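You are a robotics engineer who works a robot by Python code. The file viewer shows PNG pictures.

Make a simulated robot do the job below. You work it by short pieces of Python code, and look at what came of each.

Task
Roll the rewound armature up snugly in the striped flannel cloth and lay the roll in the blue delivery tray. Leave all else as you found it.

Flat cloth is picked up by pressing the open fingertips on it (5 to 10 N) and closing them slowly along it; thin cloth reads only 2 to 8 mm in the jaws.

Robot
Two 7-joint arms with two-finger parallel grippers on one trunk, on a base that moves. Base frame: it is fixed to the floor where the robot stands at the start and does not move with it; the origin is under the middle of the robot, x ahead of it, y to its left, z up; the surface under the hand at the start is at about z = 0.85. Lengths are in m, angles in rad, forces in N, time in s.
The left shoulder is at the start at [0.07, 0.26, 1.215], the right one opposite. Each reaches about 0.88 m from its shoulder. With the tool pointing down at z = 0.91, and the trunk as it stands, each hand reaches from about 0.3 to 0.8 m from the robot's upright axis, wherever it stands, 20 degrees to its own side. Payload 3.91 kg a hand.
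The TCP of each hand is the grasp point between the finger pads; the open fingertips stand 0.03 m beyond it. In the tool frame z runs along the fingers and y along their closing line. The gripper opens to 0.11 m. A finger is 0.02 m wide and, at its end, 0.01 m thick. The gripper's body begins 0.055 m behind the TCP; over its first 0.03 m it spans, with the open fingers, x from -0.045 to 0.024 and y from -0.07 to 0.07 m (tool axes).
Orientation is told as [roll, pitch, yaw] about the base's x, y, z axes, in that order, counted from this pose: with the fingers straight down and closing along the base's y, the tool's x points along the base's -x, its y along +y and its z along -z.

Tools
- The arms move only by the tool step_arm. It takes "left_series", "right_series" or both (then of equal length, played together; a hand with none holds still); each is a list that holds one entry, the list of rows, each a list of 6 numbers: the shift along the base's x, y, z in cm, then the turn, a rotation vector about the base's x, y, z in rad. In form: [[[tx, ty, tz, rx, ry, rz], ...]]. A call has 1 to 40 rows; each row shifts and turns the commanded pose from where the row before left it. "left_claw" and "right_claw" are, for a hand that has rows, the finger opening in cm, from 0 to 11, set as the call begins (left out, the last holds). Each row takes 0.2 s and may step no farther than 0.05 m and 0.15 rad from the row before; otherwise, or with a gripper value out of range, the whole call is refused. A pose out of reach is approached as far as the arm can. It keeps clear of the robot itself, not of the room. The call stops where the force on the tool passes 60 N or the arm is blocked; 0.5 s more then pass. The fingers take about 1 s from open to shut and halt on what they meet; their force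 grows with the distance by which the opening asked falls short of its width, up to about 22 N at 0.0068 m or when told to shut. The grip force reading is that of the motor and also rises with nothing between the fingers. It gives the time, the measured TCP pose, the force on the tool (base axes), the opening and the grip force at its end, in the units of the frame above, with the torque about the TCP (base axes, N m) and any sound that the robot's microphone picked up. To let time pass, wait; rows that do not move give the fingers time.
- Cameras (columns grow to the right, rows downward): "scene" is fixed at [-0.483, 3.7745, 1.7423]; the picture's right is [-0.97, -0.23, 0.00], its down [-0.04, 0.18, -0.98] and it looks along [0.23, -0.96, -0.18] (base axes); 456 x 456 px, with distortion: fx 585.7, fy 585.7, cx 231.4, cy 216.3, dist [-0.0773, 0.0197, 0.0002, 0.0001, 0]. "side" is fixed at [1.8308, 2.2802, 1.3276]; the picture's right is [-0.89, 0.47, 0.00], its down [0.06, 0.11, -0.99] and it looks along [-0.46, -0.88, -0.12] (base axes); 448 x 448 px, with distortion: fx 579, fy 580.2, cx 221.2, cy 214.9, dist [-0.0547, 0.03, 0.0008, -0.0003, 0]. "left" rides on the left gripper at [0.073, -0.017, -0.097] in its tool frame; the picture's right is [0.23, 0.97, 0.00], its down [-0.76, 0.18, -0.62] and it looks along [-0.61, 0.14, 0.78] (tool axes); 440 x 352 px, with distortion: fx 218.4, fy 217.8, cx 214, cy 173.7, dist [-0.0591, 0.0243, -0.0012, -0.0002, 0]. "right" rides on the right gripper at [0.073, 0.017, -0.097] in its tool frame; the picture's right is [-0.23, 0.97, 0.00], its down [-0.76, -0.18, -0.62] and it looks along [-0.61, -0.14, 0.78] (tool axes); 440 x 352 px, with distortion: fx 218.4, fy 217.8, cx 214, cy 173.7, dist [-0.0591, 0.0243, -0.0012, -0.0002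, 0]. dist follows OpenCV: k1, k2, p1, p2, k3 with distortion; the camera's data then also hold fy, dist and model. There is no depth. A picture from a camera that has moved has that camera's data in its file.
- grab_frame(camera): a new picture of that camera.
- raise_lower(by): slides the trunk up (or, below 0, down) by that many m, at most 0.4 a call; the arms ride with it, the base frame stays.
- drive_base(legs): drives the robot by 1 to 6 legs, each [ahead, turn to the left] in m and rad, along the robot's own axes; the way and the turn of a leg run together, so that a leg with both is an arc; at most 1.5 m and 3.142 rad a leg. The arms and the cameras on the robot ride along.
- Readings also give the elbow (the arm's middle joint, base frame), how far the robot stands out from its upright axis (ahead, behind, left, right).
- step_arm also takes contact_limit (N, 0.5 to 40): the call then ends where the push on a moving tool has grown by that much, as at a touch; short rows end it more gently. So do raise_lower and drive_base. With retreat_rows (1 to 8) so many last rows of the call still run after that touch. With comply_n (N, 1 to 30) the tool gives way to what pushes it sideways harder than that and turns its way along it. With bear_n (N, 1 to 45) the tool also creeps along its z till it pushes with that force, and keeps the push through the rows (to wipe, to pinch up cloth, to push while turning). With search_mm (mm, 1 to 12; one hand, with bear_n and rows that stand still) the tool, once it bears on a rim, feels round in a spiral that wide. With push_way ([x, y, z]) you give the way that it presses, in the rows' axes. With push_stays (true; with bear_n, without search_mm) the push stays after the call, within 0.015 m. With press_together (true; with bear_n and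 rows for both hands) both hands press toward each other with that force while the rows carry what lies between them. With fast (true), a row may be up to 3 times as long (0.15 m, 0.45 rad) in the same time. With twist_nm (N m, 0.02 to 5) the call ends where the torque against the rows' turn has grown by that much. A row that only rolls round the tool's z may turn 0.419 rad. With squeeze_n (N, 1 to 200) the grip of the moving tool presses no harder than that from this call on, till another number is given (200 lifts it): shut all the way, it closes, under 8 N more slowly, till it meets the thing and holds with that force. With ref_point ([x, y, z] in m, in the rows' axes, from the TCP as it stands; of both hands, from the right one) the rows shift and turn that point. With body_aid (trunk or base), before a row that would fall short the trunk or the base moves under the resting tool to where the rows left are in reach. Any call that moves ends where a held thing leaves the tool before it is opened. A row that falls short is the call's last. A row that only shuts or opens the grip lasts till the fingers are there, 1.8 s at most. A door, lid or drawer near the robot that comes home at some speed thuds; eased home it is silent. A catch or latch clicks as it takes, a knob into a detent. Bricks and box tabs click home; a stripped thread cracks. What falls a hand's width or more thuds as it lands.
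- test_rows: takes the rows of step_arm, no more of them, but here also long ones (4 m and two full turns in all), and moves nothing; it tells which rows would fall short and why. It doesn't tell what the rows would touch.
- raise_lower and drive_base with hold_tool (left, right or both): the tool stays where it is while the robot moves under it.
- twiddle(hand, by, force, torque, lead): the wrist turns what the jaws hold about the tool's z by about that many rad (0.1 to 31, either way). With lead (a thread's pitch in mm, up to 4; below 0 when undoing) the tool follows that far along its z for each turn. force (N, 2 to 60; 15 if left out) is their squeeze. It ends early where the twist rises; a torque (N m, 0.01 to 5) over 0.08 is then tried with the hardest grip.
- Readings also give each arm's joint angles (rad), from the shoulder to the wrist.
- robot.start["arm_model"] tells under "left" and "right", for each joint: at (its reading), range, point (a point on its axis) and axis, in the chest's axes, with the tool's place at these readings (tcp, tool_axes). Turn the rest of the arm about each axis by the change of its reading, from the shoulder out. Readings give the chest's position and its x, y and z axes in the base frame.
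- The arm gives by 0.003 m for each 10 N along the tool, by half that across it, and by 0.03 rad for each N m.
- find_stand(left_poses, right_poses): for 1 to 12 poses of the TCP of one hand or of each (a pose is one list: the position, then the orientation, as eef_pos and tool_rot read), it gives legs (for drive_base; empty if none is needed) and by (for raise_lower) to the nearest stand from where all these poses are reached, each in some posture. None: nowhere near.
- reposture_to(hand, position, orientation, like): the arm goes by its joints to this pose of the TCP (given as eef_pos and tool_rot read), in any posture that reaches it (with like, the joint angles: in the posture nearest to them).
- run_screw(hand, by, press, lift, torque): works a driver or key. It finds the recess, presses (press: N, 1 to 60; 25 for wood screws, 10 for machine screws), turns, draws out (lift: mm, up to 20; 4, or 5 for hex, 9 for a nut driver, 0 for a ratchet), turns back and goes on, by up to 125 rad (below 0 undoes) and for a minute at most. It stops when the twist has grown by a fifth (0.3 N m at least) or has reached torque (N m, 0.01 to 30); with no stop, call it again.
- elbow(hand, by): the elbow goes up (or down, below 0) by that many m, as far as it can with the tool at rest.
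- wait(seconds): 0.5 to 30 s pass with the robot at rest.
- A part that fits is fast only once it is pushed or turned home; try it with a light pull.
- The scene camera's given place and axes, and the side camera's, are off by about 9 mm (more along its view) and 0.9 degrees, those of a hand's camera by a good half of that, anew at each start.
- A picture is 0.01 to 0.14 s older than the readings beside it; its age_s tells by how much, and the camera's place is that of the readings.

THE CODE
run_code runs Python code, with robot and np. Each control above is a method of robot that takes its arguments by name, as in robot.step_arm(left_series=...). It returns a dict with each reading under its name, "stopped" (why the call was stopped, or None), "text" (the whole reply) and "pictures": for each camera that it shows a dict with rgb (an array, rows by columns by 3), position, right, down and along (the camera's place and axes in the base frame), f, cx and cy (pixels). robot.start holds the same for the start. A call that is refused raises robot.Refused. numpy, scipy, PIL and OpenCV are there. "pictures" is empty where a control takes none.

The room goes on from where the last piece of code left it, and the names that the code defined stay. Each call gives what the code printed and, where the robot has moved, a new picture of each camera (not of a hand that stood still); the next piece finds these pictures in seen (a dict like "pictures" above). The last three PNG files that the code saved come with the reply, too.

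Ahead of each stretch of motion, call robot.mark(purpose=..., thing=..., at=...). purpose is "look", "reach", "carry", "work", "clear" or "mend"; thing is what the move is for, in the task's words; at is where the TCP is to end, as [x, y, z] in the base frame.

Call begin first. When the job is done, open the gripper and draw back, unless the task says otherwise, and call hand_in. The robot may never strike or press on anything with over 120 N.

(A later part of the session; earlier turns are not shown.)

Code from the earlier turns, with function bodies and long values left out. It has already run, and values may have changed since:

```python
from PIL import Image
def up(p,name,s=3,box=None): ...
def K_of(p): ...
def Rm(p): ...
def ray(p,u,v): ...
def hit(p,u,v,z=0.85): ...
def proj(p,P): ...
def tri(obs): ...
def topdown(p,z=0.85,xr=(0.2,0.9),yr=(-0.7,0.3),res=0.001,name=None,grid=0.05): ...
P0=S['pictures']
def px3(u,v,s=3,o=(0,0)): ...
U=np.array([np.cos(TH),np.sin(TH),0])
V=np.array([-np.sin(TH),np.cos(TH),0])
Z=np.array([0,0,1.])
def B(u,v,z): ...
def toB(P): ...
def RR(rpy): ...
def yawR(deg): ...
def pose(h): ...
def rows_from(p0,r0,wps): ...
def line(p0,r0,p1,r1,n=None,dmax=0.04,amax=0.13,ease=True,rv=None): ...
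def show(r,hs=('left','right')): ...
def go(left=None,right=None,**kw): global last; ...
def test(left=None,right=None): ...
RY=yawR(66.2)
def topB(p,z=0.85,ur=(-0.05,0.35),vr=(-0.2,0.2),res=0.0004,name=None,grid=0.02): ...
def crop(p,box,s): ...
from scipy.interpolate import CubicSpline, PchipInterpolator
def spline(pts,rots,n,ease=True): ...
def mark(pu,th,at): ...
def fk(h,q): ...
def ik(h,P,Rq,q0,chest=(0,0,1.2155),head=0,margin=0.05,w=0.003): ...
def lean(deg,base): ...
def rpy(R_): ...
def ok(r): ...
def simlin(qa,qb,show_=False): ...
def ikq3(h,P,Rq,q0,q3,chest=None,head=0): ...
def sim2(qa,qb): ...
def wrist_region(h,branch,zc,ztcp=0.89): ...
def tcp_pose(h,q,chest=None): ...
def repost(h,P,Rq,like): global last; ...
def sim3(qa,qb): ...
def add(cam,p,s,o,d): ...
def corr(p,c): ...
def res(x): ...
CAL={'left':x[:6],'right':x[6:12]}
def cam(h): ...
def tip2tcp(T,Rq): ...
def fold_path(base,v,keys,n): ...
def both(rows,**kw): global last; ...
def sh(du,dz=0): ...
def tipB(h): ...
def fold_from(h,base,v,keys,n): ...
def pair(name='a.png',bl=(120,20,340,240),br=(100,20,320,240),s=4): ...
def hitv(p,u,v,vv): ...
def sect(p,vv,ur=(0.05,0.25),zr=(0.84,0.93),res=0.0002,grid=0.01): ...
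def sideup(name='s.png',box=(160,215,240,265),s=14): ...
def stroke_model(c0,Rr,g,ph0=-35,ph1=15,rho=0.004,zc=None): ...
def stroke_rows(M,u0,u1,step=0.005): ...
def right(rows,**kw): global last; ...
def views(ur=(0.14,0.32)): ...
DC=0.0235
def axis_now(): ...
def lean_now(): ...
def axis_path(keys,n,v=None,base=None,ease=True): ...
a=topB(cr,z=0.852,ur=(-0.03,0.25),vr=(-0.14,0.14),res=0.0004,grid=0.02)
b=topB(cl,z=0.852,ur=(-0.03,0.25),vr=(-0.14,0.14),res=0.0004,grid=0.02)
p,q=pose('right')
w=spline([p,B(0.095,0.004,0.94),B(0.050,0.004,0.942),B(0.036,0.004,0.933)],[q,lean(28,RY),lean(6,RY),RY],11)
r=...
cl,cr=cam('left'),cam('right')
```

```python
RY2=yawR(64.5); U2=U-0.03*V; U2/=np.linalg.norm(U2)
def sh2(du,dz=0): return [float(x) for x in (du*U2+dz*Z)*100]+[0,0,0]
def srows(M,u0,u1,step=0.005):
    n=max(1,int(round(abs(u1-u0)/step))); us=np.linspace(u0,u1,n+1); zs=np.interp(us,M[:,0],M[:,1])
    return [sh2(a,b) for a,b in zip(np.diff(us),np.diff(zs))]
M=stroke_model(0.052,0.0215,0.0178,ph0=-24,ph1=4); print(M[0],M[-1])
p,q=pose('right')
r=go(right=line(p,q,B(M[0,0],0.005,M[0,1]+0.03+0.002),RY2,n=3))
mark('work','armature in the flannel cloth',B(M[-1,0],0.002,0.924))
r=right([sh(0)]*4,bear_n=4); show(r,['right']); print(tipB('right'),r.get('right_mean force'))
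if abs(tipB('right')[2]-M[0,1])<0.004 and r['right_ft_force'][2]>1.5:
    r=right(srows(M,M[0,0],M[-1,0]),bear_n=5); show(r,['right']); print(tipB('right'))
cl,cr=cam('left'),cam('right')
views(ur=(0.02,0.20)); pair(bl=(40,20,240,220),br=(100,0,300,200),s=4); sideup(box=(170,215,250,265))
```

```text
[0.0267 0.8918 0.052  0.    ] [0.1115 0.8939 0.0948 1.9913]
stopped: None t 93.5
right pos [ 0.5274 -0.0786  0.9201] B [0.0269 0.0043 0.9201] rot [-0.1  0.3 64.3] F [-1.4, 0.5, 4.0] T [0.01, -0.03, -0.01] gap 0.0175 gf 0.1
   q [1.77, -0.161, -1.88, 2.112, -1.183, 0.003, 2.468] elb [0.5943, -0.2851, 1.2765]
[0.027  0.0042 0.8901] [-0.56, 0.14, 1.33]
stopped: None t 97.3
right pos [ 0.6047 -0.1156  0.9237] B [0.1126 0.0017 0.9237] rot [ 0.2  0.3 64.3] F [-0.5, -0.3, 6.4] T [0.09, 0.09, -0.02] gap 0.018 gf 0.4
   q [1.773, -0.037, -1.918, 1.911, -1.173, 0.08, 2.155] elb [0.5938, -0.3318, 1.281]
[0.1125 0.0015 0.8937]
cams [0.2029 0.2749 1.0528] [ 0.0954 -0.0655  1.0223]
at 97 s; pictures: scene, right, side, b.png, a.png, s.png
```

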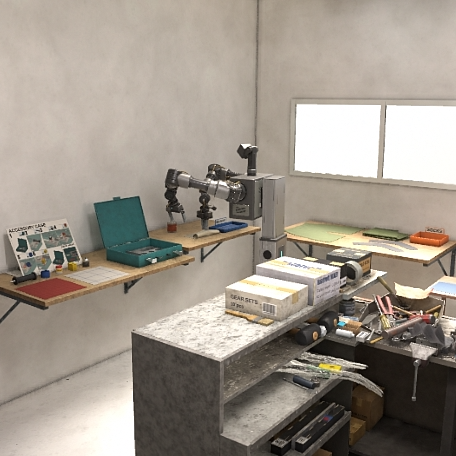

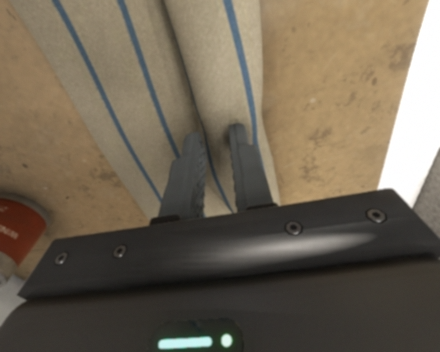

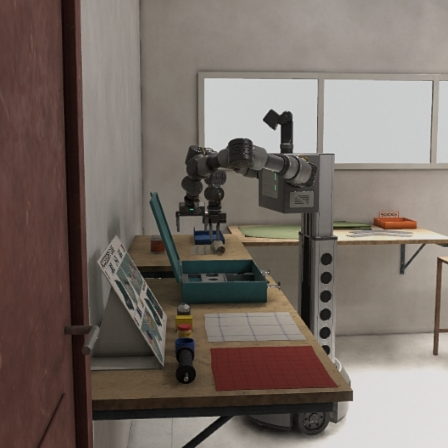

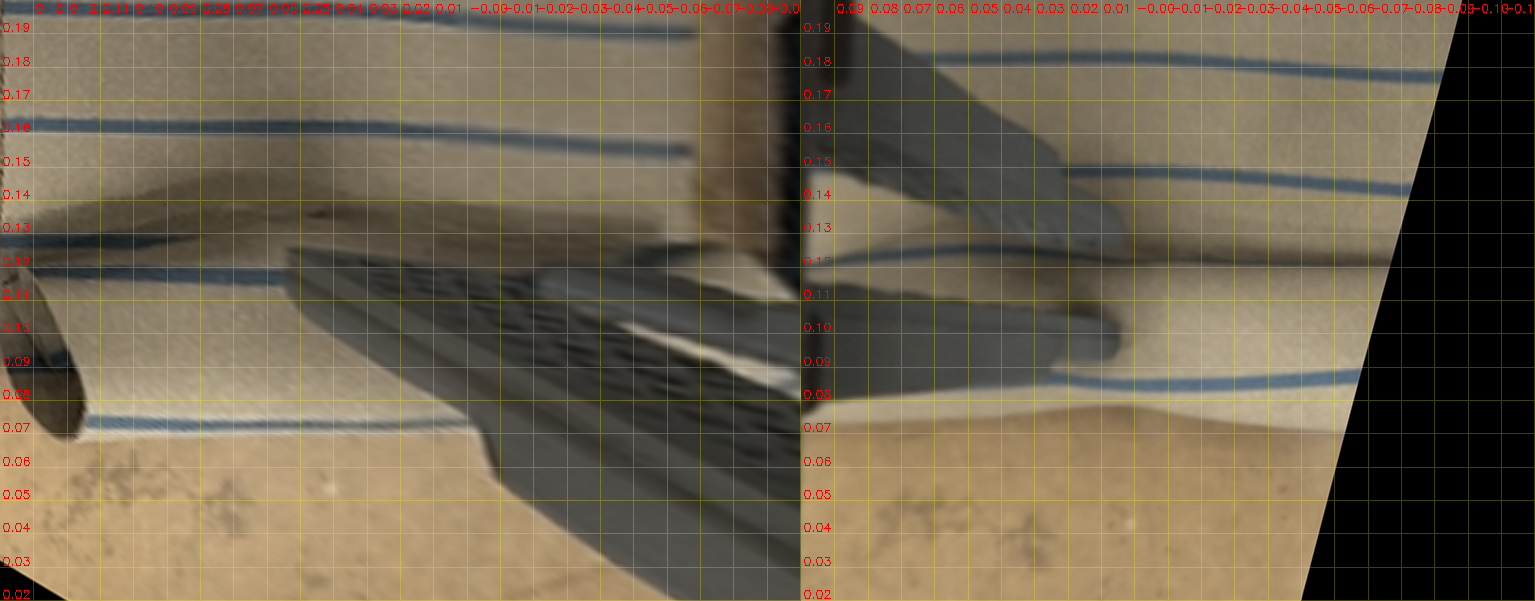

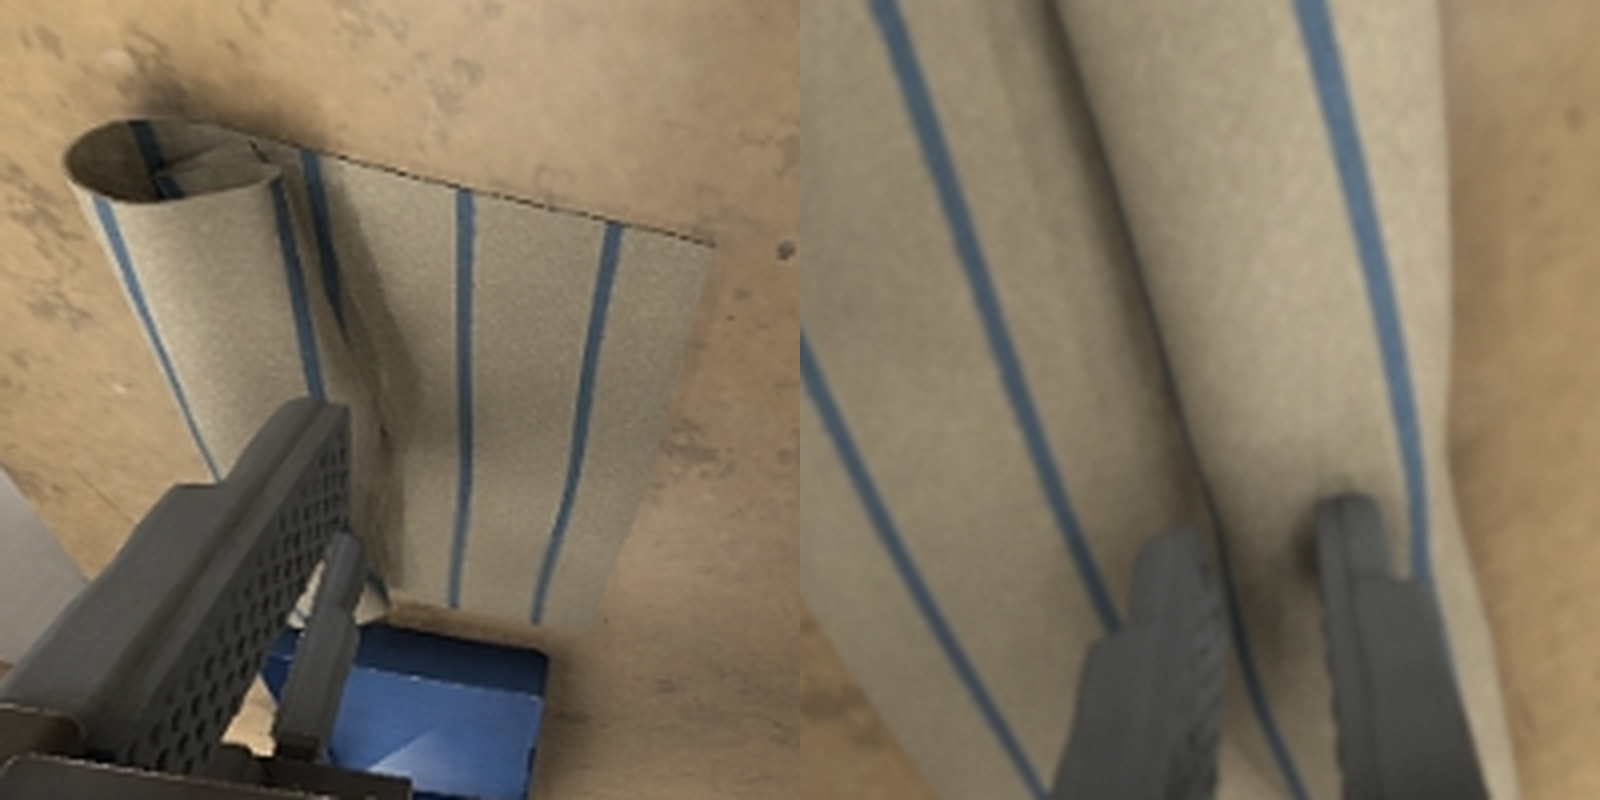

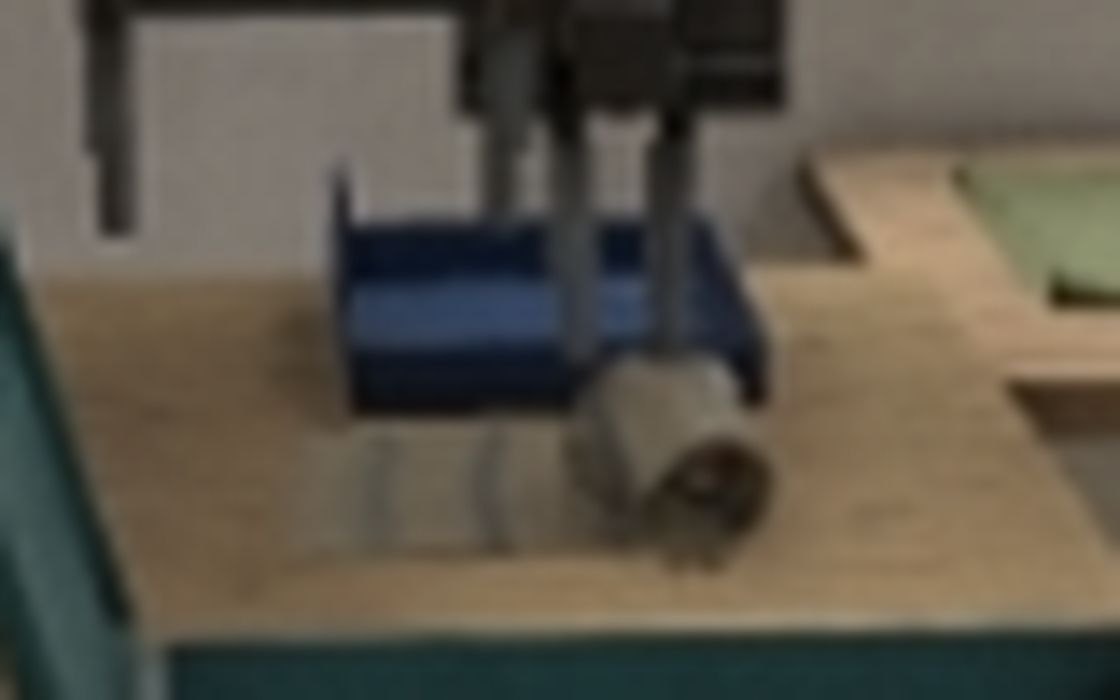

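```python
def stroke(c0,Rr,zc,v0,ph0=-24,ph1=4,uend=None):
    global r,M
    M=stroke_model(c0,Rr,0.0178,ph0=ph0,ph1=ph1,zc=zc)
    p,q=pose('right'); b=toB(p); top=zc+Rr+0.03
    w=spline([p,B(b[0]-0.002,b[1],top+0.007),B((b[0]+M[0,0])/2,v0,top+0.011),B(M[0,0]+0.001,v0,top+0.006),B(M[0,0],v0,M[0,1]+0.03+0.0015)],[q,RY2,RY2,RY2,RY2],6)
    mark('work','armature in the flannel cloth',B(M[-1,0] if uend is None else uend,v0,top))
    r=go(right=w)
    r=right([sh(0)]*4,bear_n=4); show(r,['right']); print(tipB('right'),'expected z',M[0,1],r.get('right_mean force'))
    if abs(tipB('right')[2]-M[0,1])<0.0045 and r['right_ft_force'][2]>1.5:
        r=right(srows(M,M[0,0],M[-1,0] if uend is None else uend),bear_n=5); show(r,['right']); print(tipB('right'),M[-1])
    else: print('not stroked')
stroke(0.099,0.022,0.873,0.003)
cl,cr=cam('left'),cam('right')
views(ur=(0.07,0.25)); pair(bl=(60,20,260,220),br=(100,0,300,200),s=4); sideup(box=(160,215,240,265))
```

```text
stopped: None t 99.8
right pos [ 0.5707 -0.0977  0.923 ] B [0.0743 0.0043 0.923 ] rot [-0.4  0.1 64.3] F [-0.9, 0.6, 3.6] T [-0.01, -0.07, -0.01] gap 0.0172 gf 0.1
   q [1.765, -0.08, -1.887, 2.018, -1.194, 0.03, 2.3] elb [0.5945, -0.315, 1.2751]
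[0.0745 0.0043 0.893 ] expected z 0.8927521818987076 [-0.56, 0.01, 3.31]
stopped: None t 103.6
right pos [ 0.6463 -0.1356  0.924 ] B [0.1587 0.0002 0.924 ] rot [-0.1 -0.1 64.3] F [0.3, -0.9, 4.4] T [0.02, 0.02, -0.02] gap 0.0173 gf 0.3
   q [1.765, 0.009, -1.93, 1.784, -1.182, 0.113, 1.991] elb [0.5916, -0.3506, 1.276]
[0.1588 0.0002 0.894 ] [0.1587 0.8949 0.142  1.956 ]
cams [0.2031 0.275  1.0527] [ 0.1408 -0.0701  1.0219]
at 104 s; pictures: scene, right, side, b.png, a.png, s.png
```

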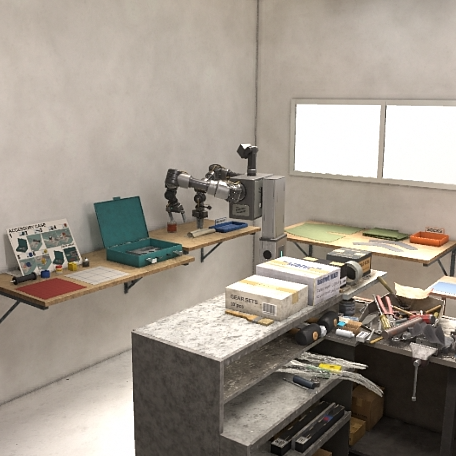

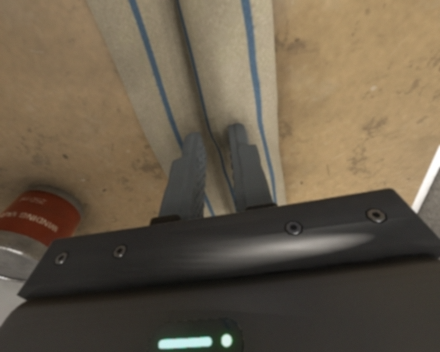

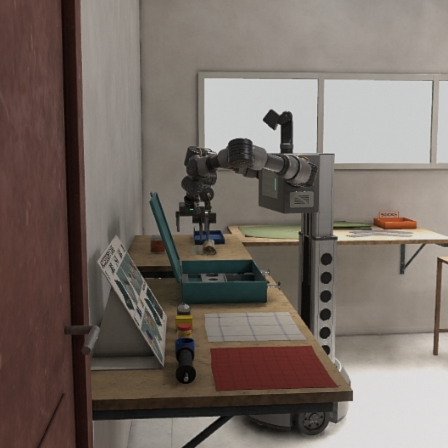

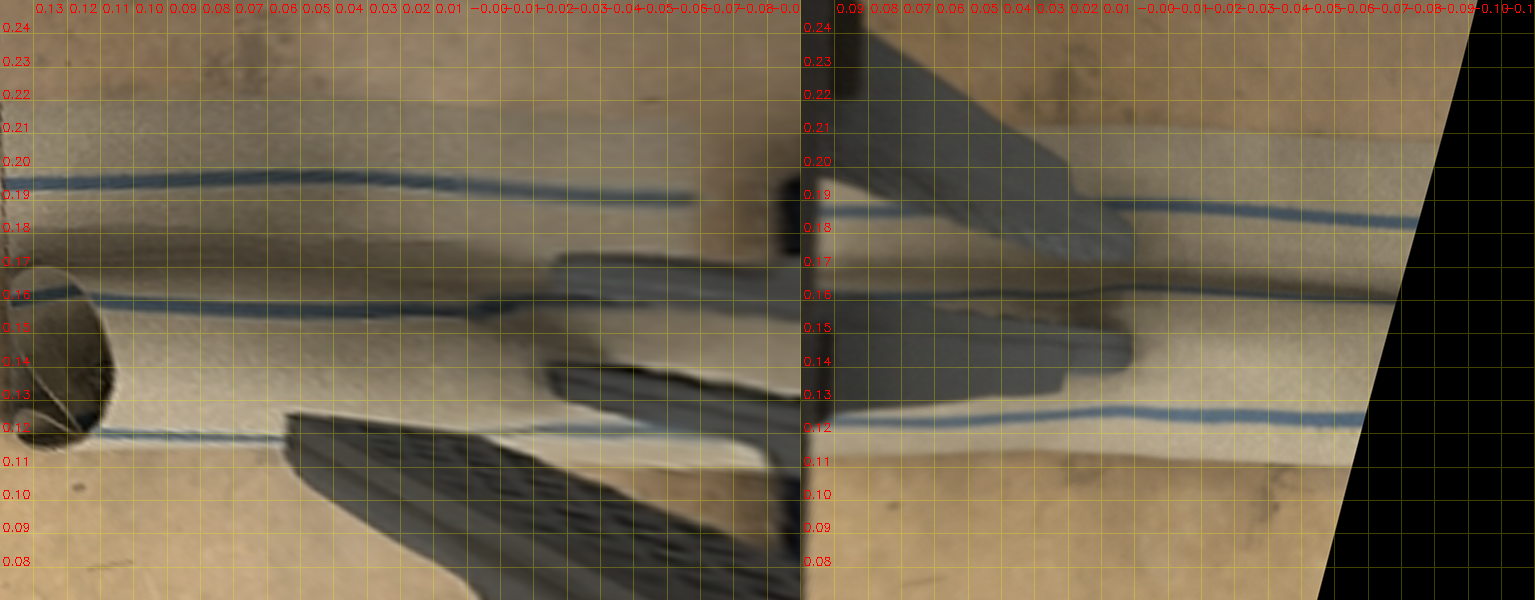

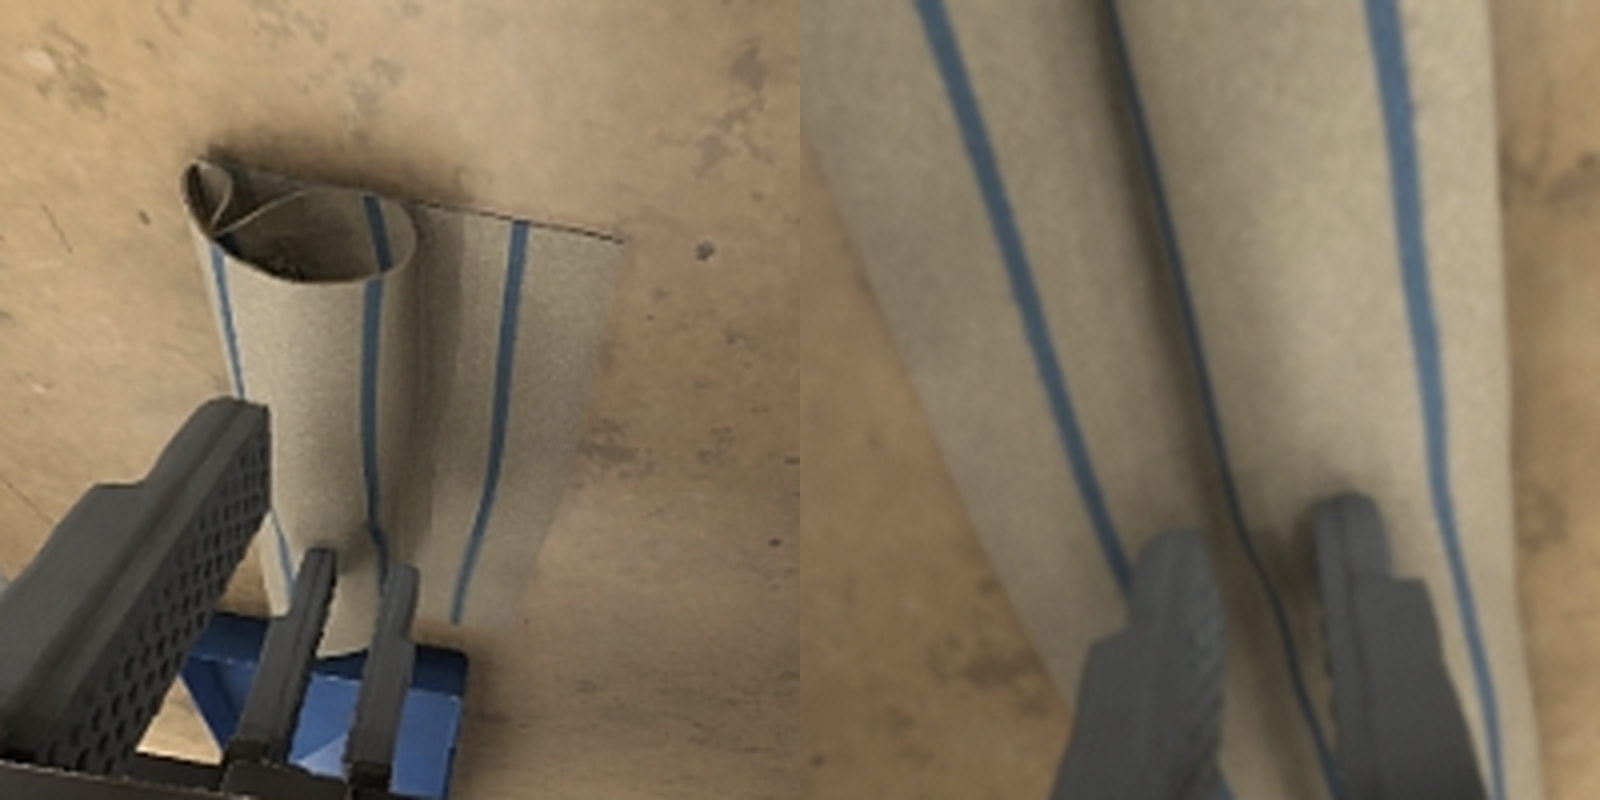

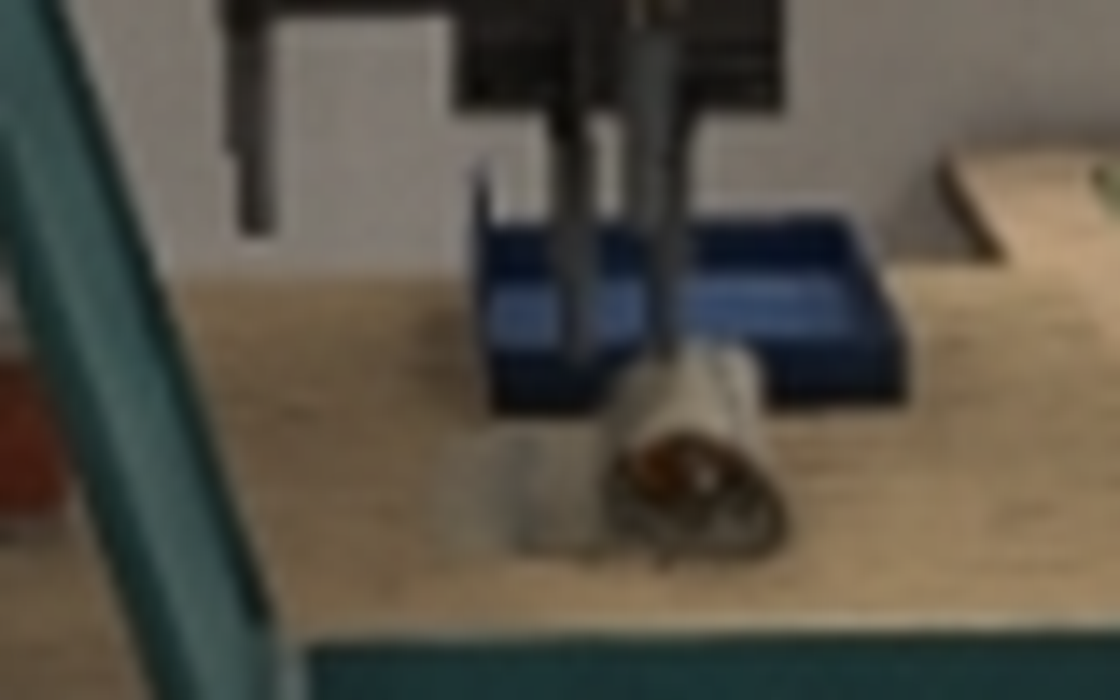

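```python
stroke(0.141,0.0228,0.8728,0.001)
cl,cr=cam('left'),cam('right')
views(ur=(0.10,0.28)); pair(bl=(80,20,280,220),br=(100,0,300,200),s=4); sideup(box=(160,215,240,265))
```

```text
stopped: None t 106.4
right pos [ 0.6065 -0.1186  0.9218] B [ 0.1155 -0.0003  0.9218] rot [-0.3 -0.1 64.8] F [-0.2, 0.3, 4.1] T [0.05, -0.05, -0.01] gap 0.0175 gf 0.0
   q [1.751, -0.021, -1.895, 1.911, -1.206, 0.058, 2.135] elb [0.5949, -0.3403, 1.2687]
[ 0.1156 -0.0003  0.8918] expected z 0.8932830182648217 [-0.33, -0.15, 2.31]
stopped: None t 110.4
right pos [ 0.6836 -0.1561  0.9245] B [ 0.2011 -0.0035  0.9245] rot [ 0.1  0.  64.7] F [-1.0, 0.1, 6.3] T [0.09, 0.13, 0.05] gap 0.018 gf 0.8
   q [1.752, 0.03, -1.943, 1.634, -1.192, 0.159, 1.82] elb [0.5873, -0.3563, 1.2725]
[ 0.2011 -0.0035  0.8945] [0.2012 0.8955 0.1844 1.9028]
cams [0.203  0.2749 1.0528] [ 0.1862 -0.0719  1.0222]
at 110 s; pictures: scene, right, side, b.png, a.png, s.png
```

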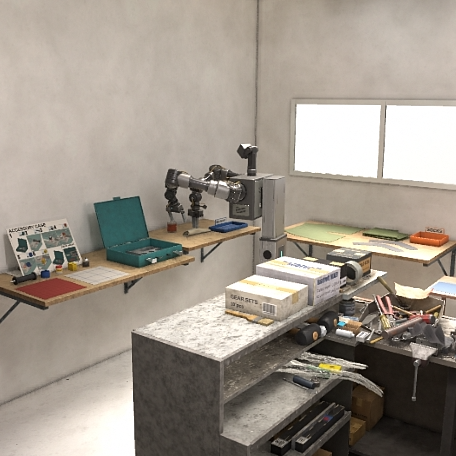

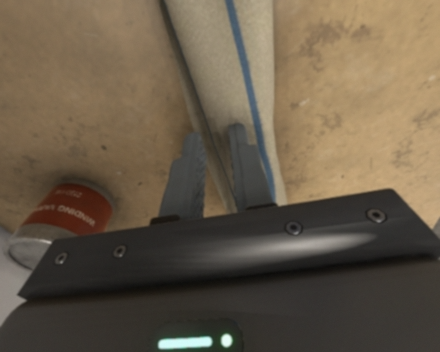

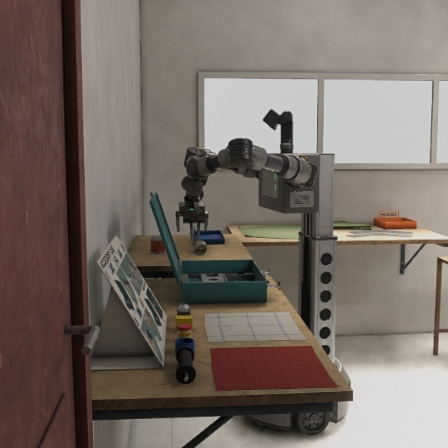

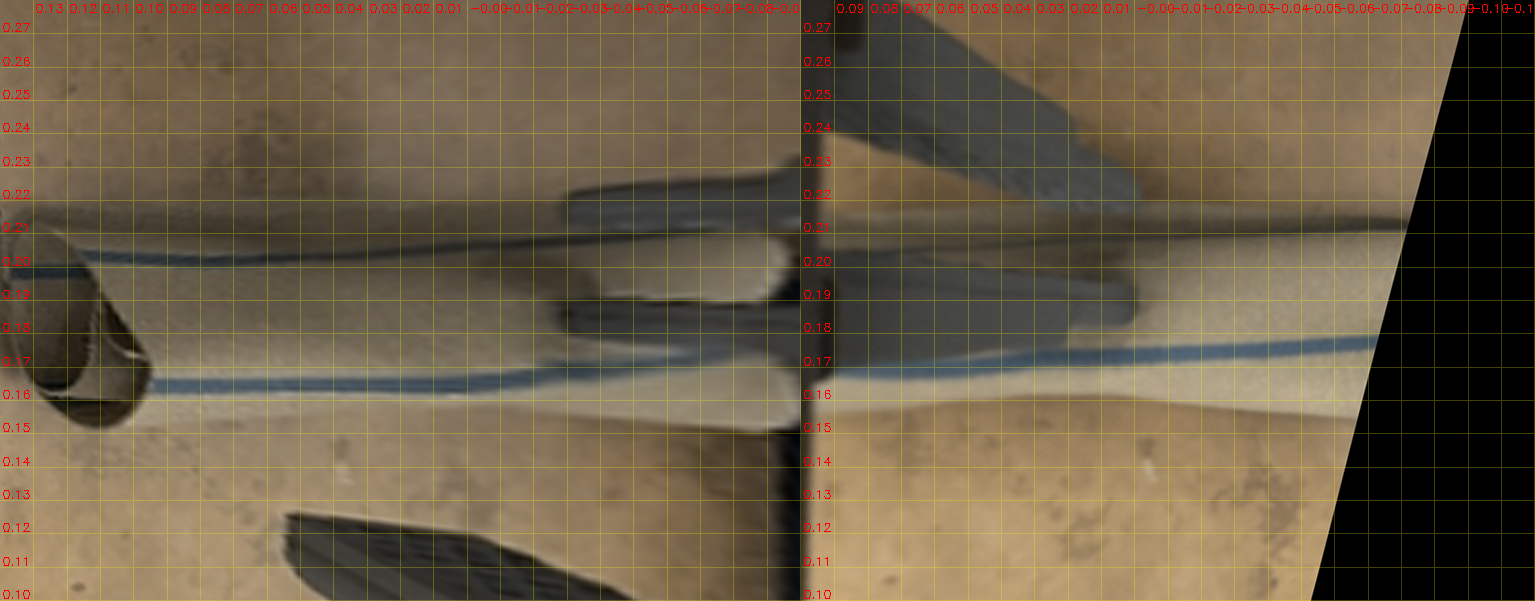

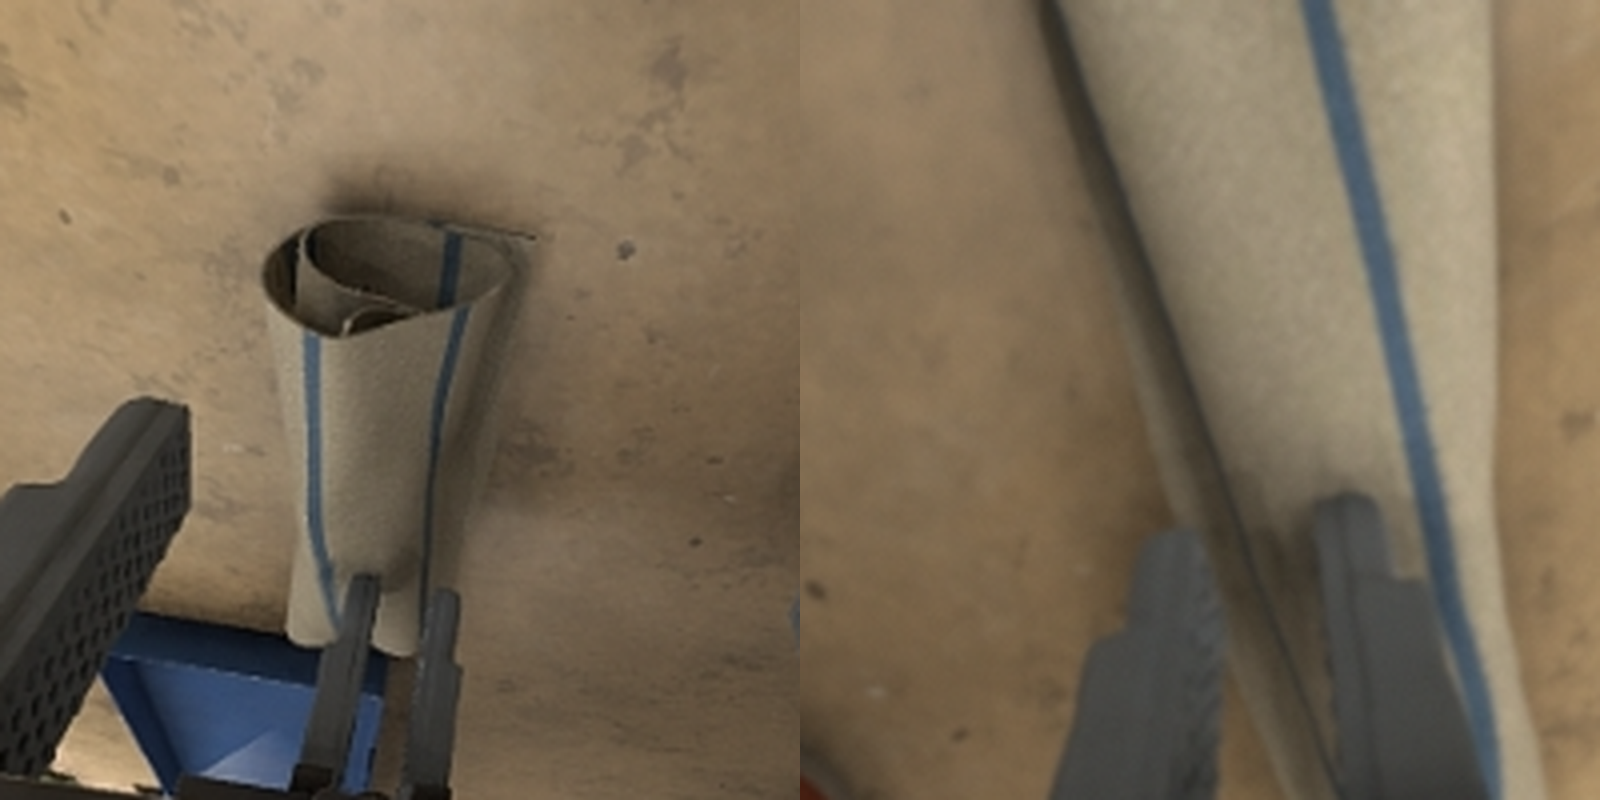

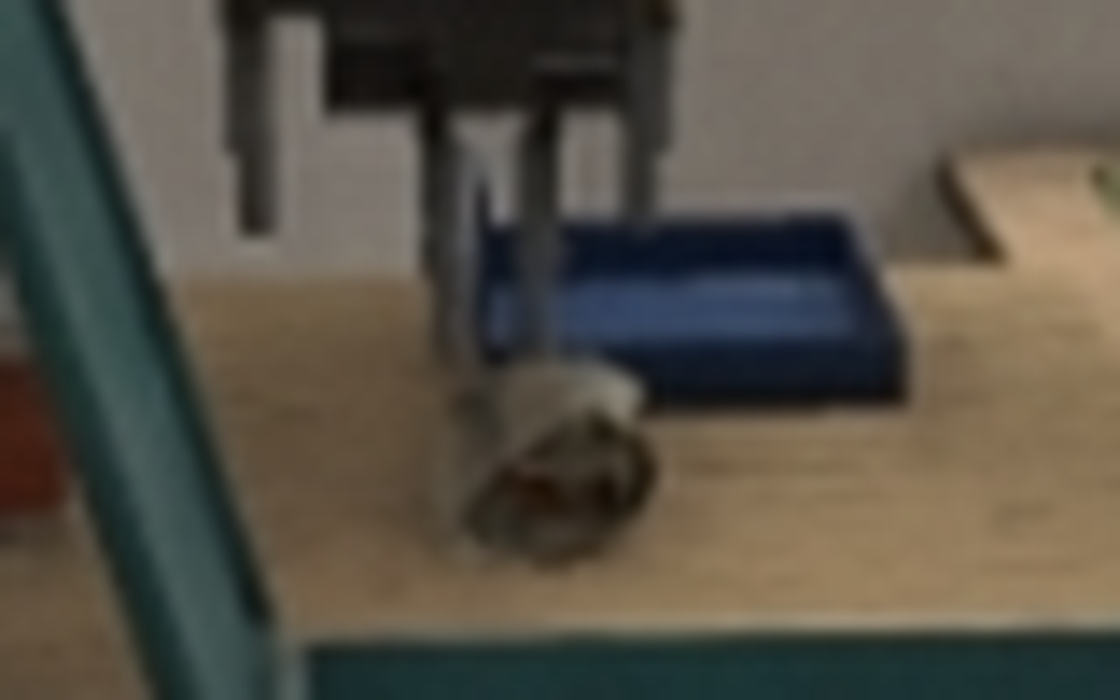

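```python
Mt=stroke_model(0.185,0.0228,0.0178,ph0=-24,ph1=4,zc=0.8725); ue=float(np.interp(0.219,Mt[:,2],Mt[:,0])); print(ue)
stroke(0.185,0.0228,0.8725,0.001,uend=ue)
cl,cr=cam('left'),cam('right')
views(ur=(0.14,0.30)); pair(bl=(100,20,300,220),br=(100,0,300,200),s=4); sideup(box=(160,215,240,265))
```

```text
0.22638899247523073
stopped: None t 113.1
right pos [ 0.6476 -0.1344  0.9237] B [0.1594 0.0018 0.9237] rot [-0.3 -0.1 64.7] F [-0.9, -0.9, 4.5] T [-0.02, -0.03, 0.03] gap 0.0176 gf 0.1
   q [1.742, 0.01, -1.899, 1.77, -1.22, 0.099, 1.969] elb [0.5898, -0.346, 1.2673]
[0.1596 0.0018 0.8937] expected z 0.8929830182648217 [-0.8, 0.08, 4.01]
stopped: None t 116.1
right pos [ 0.7088 -0.1616  0.9248] B [0.2264 0.0016 0.9248] rot [ 0.1 -0.3 64.9] F [0.3, 1.1, 6.8] T [0.13, 0.07, -0.01] gap 0.0181 gf 1.0
   q [1.74, 0.021, -1.943, 1.525, -1.206, 0.185, 1.724] elb [0.5919, -0.3543, 1.267]
[0.2264 0.0018 0.8948] [0.2452 0.8952 0.2284 1.9028]
cams [0.2014 0.2757 1.0524] [ 0.2102 -0.0684  1.0223]
at 116 s; pictures: scene, right, side, b.png, a.png, s.png
```

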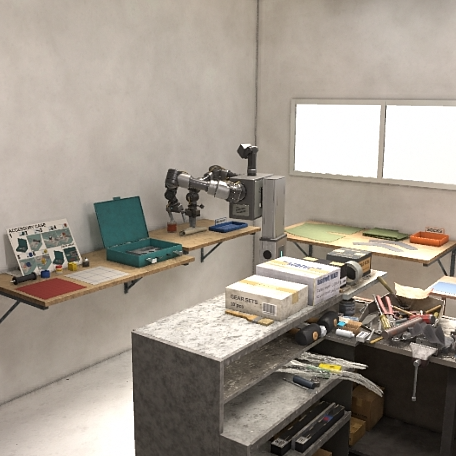

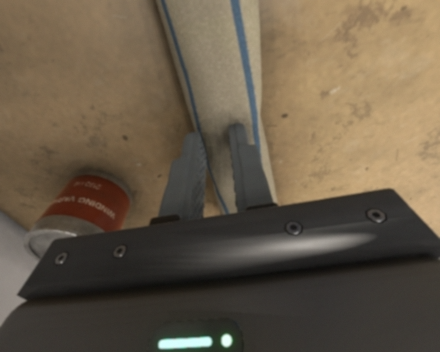

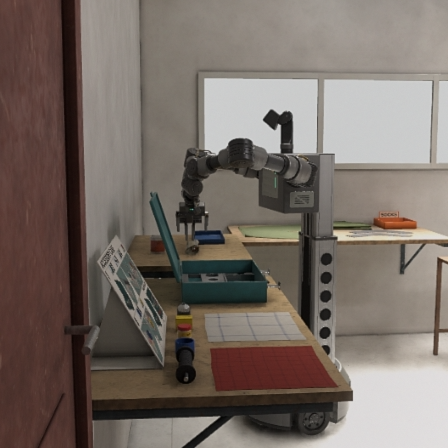

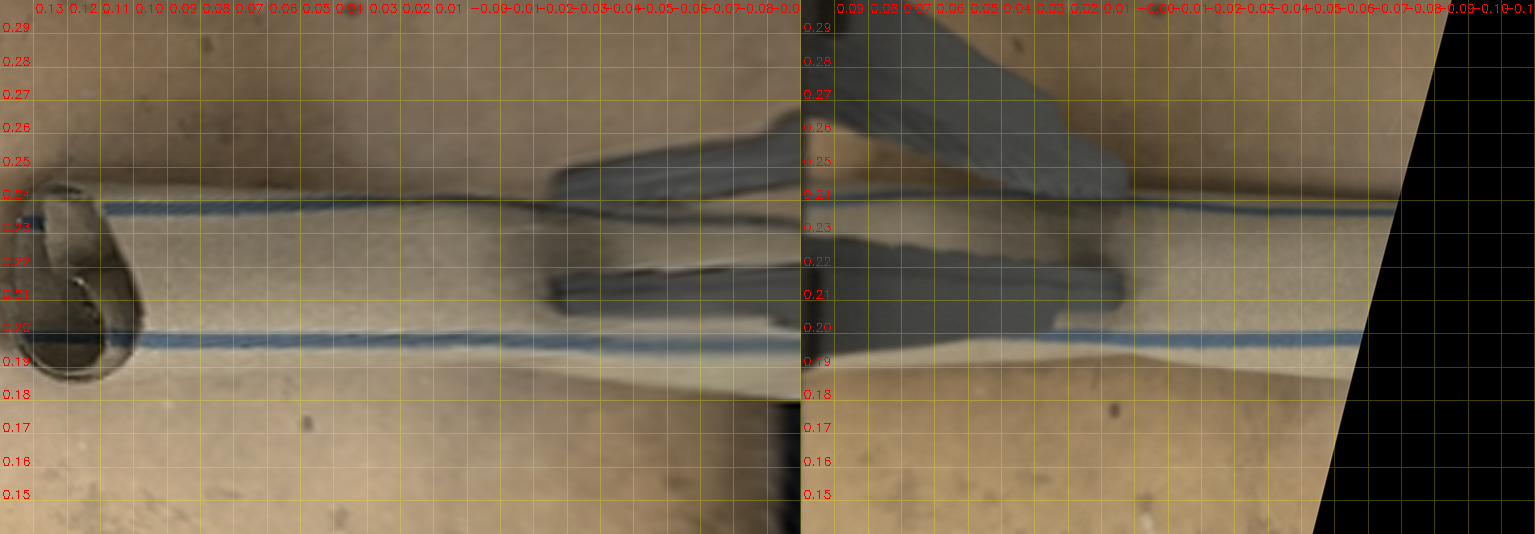

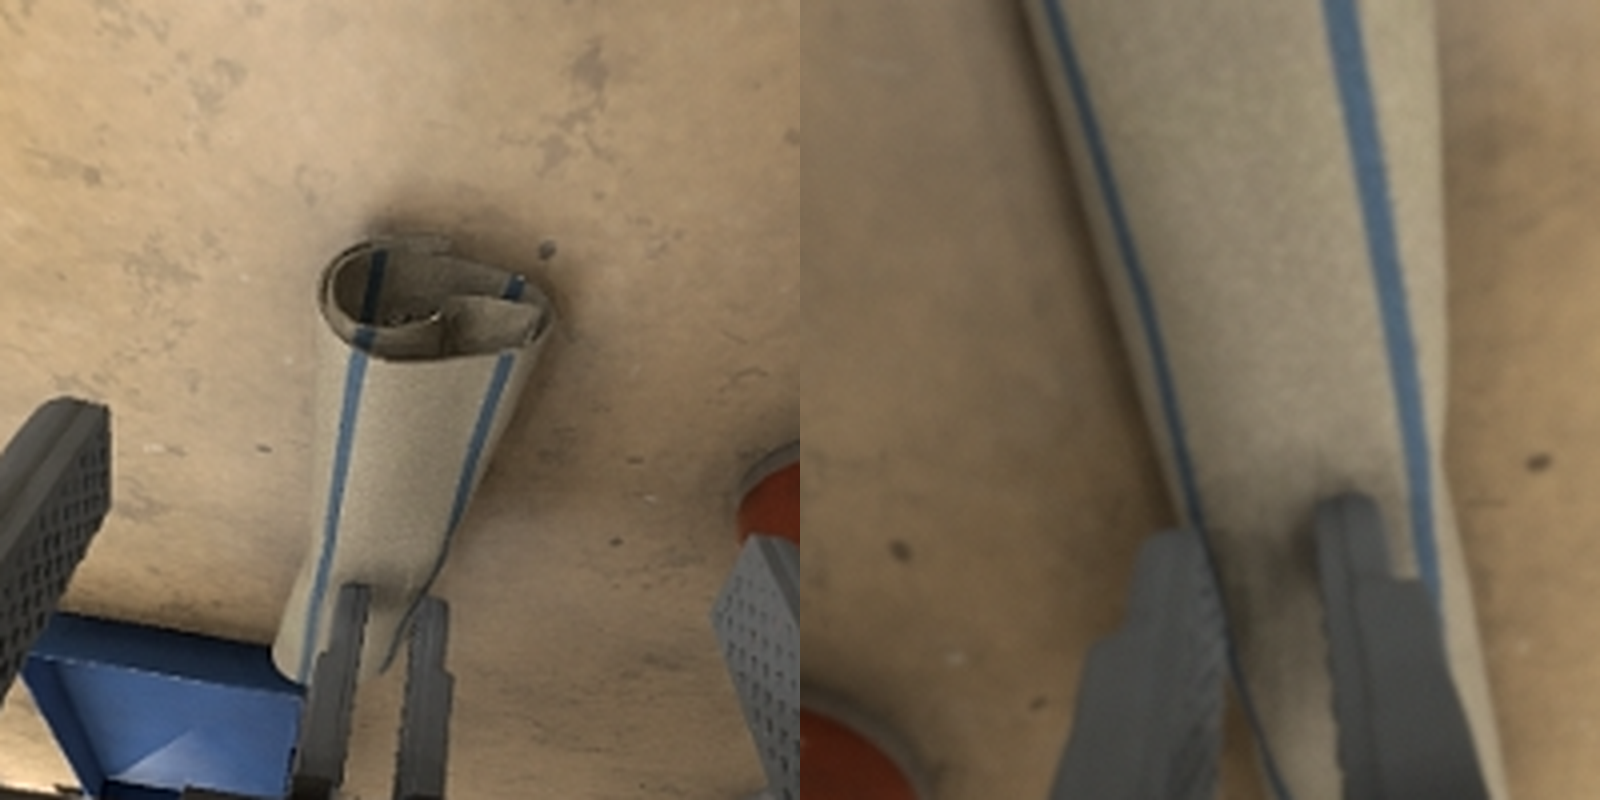

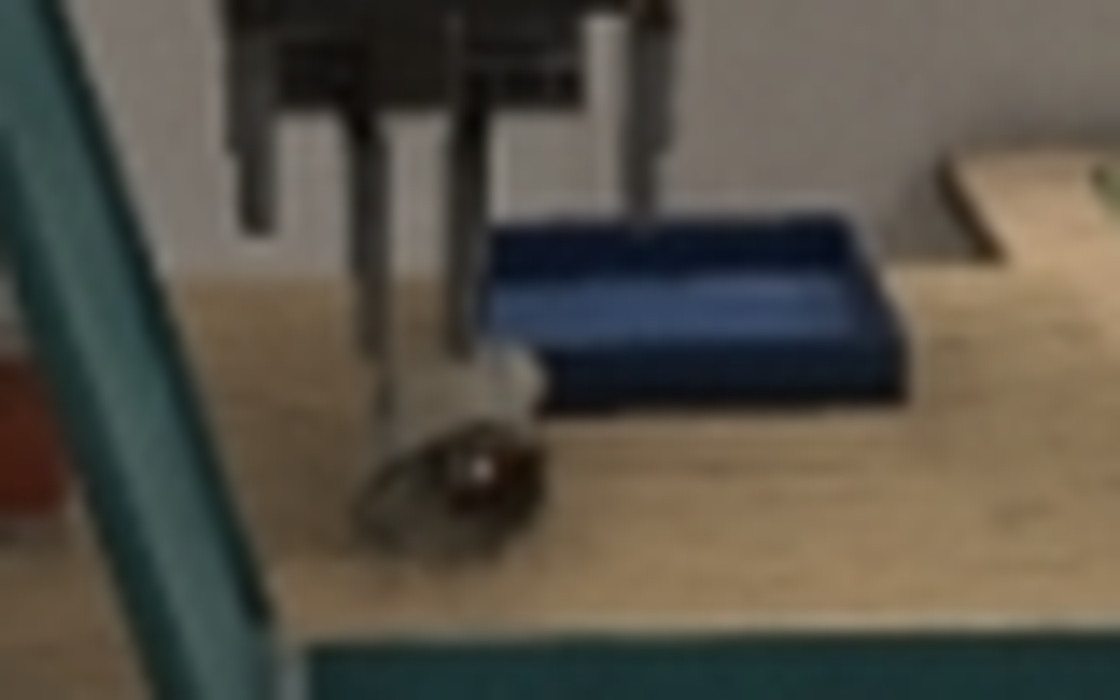

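```python
up(cl,'a.png',12,(165,65,255,125))
print('edge corner',toB(hit(cl,*px3(450,240,4,(100,20)),0.852)))
print('shaft',toB(hit(cl,*px3(415,320,4,(100,20)),0.8725)))
g0=corr(P0['right'],CAL['right'])
a=topB(g0,z=0.874,ur=(0.02,0.22),vr=(-0.47,-0.12),res=0.0004,grid=0.02)
b=topB(cl,z=0.874,ur=(0.02,0.22),vr=(-0.47,-0.12),res=0.0004,grid=0.02)
Image.fromarray(np.vstack([a,b])).save('b.png')
```

```text
edge corner [0.2165 0.1235 0.852 ]
shaft [0.2111 0.1123 0.8725]
at 116 s; pictures: a.png, b.png
```

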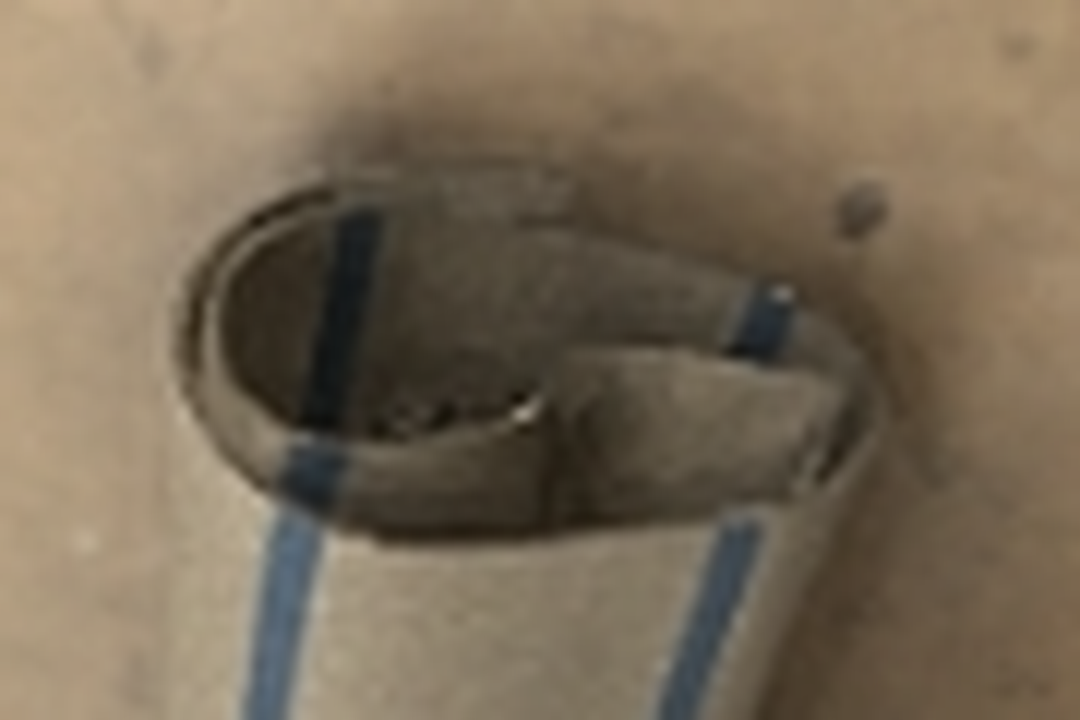

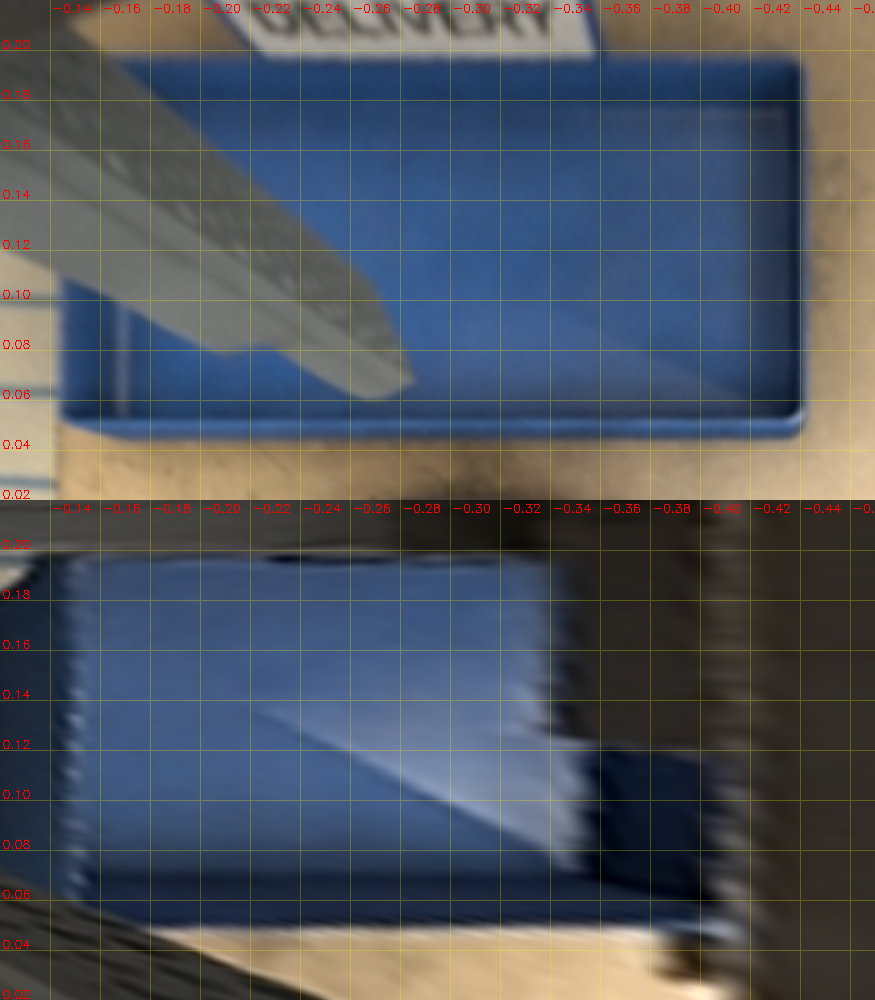

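```python
print('pinion lower rim now',toB(hit(cl,*px3(445,400,12,(165,65)),0.8673)),' earlier',toB(hit(cl,*px3(285,256,4,(60,20)),0.8673)))
for n,(u,v),z in (('inner bottom',(520,228),0.854),('outer bottom',(500,175),0.852),('inner top',(400,448),0.886),('outer top',(450,542),0.896)):
    print(n,toB(hit(cl,*px3(u,v,12,(165,65)),z)),hitv(cl,*px3(u,v,12,(165,65)),0.121))
st=np.mean([np.asarray(robot.grab_frame(camera='left')['pictures']['left']['rgb']).astype(float) for _ in range(4)],0)
c=st[75:120,180:235]; c=np.clip((c/110)**0.8*255,0,255).astype(np.uint8)
Image.fromarray(c).resize((55*18,45*18),Image.BICUBIC).save('a.png')
st=np.mean([np.asarray(robot.grab_frame(camera='scene')['pictures']['scene']['rgb']).astype(float) for _ in range(4)],0)
Image.fromarray(st[210:245,170:230].astype(np.uint8)).resize((60*18,35*18),Image.LANCZOS).save('b.png')
st=np.mean([np.asarray(robot.grab_frame(camera='side')['pictures']['side']['rgb']).astype(float) for _ in range(4)],0)
c=st[235:260,178:208]; c=np.clip((c/140)**0.8*255,0,255).astype(np.uint8)
Image.fromarray(c).resize((30*28,25*28),Image.LANCZOS).save('c.png')
```

```text
pinion lower rim now [0.2091 0.1095 0.8673]  earlier [0.134  0.108  0.8673]
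inner bottom [0.2129 0.119  0.854 ] [0.2128 0.121  0.8566]
outer bottom [0.2102 0.1224 0.852 ] [0.2103 0.121  0.8501]
inner top [0.2055 0.1202 0.886 ] [0.2055 0.121  0.8868]
outer top [0.2107 0.1209 0.896 ] [0.2107 0.121  0.8961]
at 116 s; pictures: a.png, b.png, c.png
```

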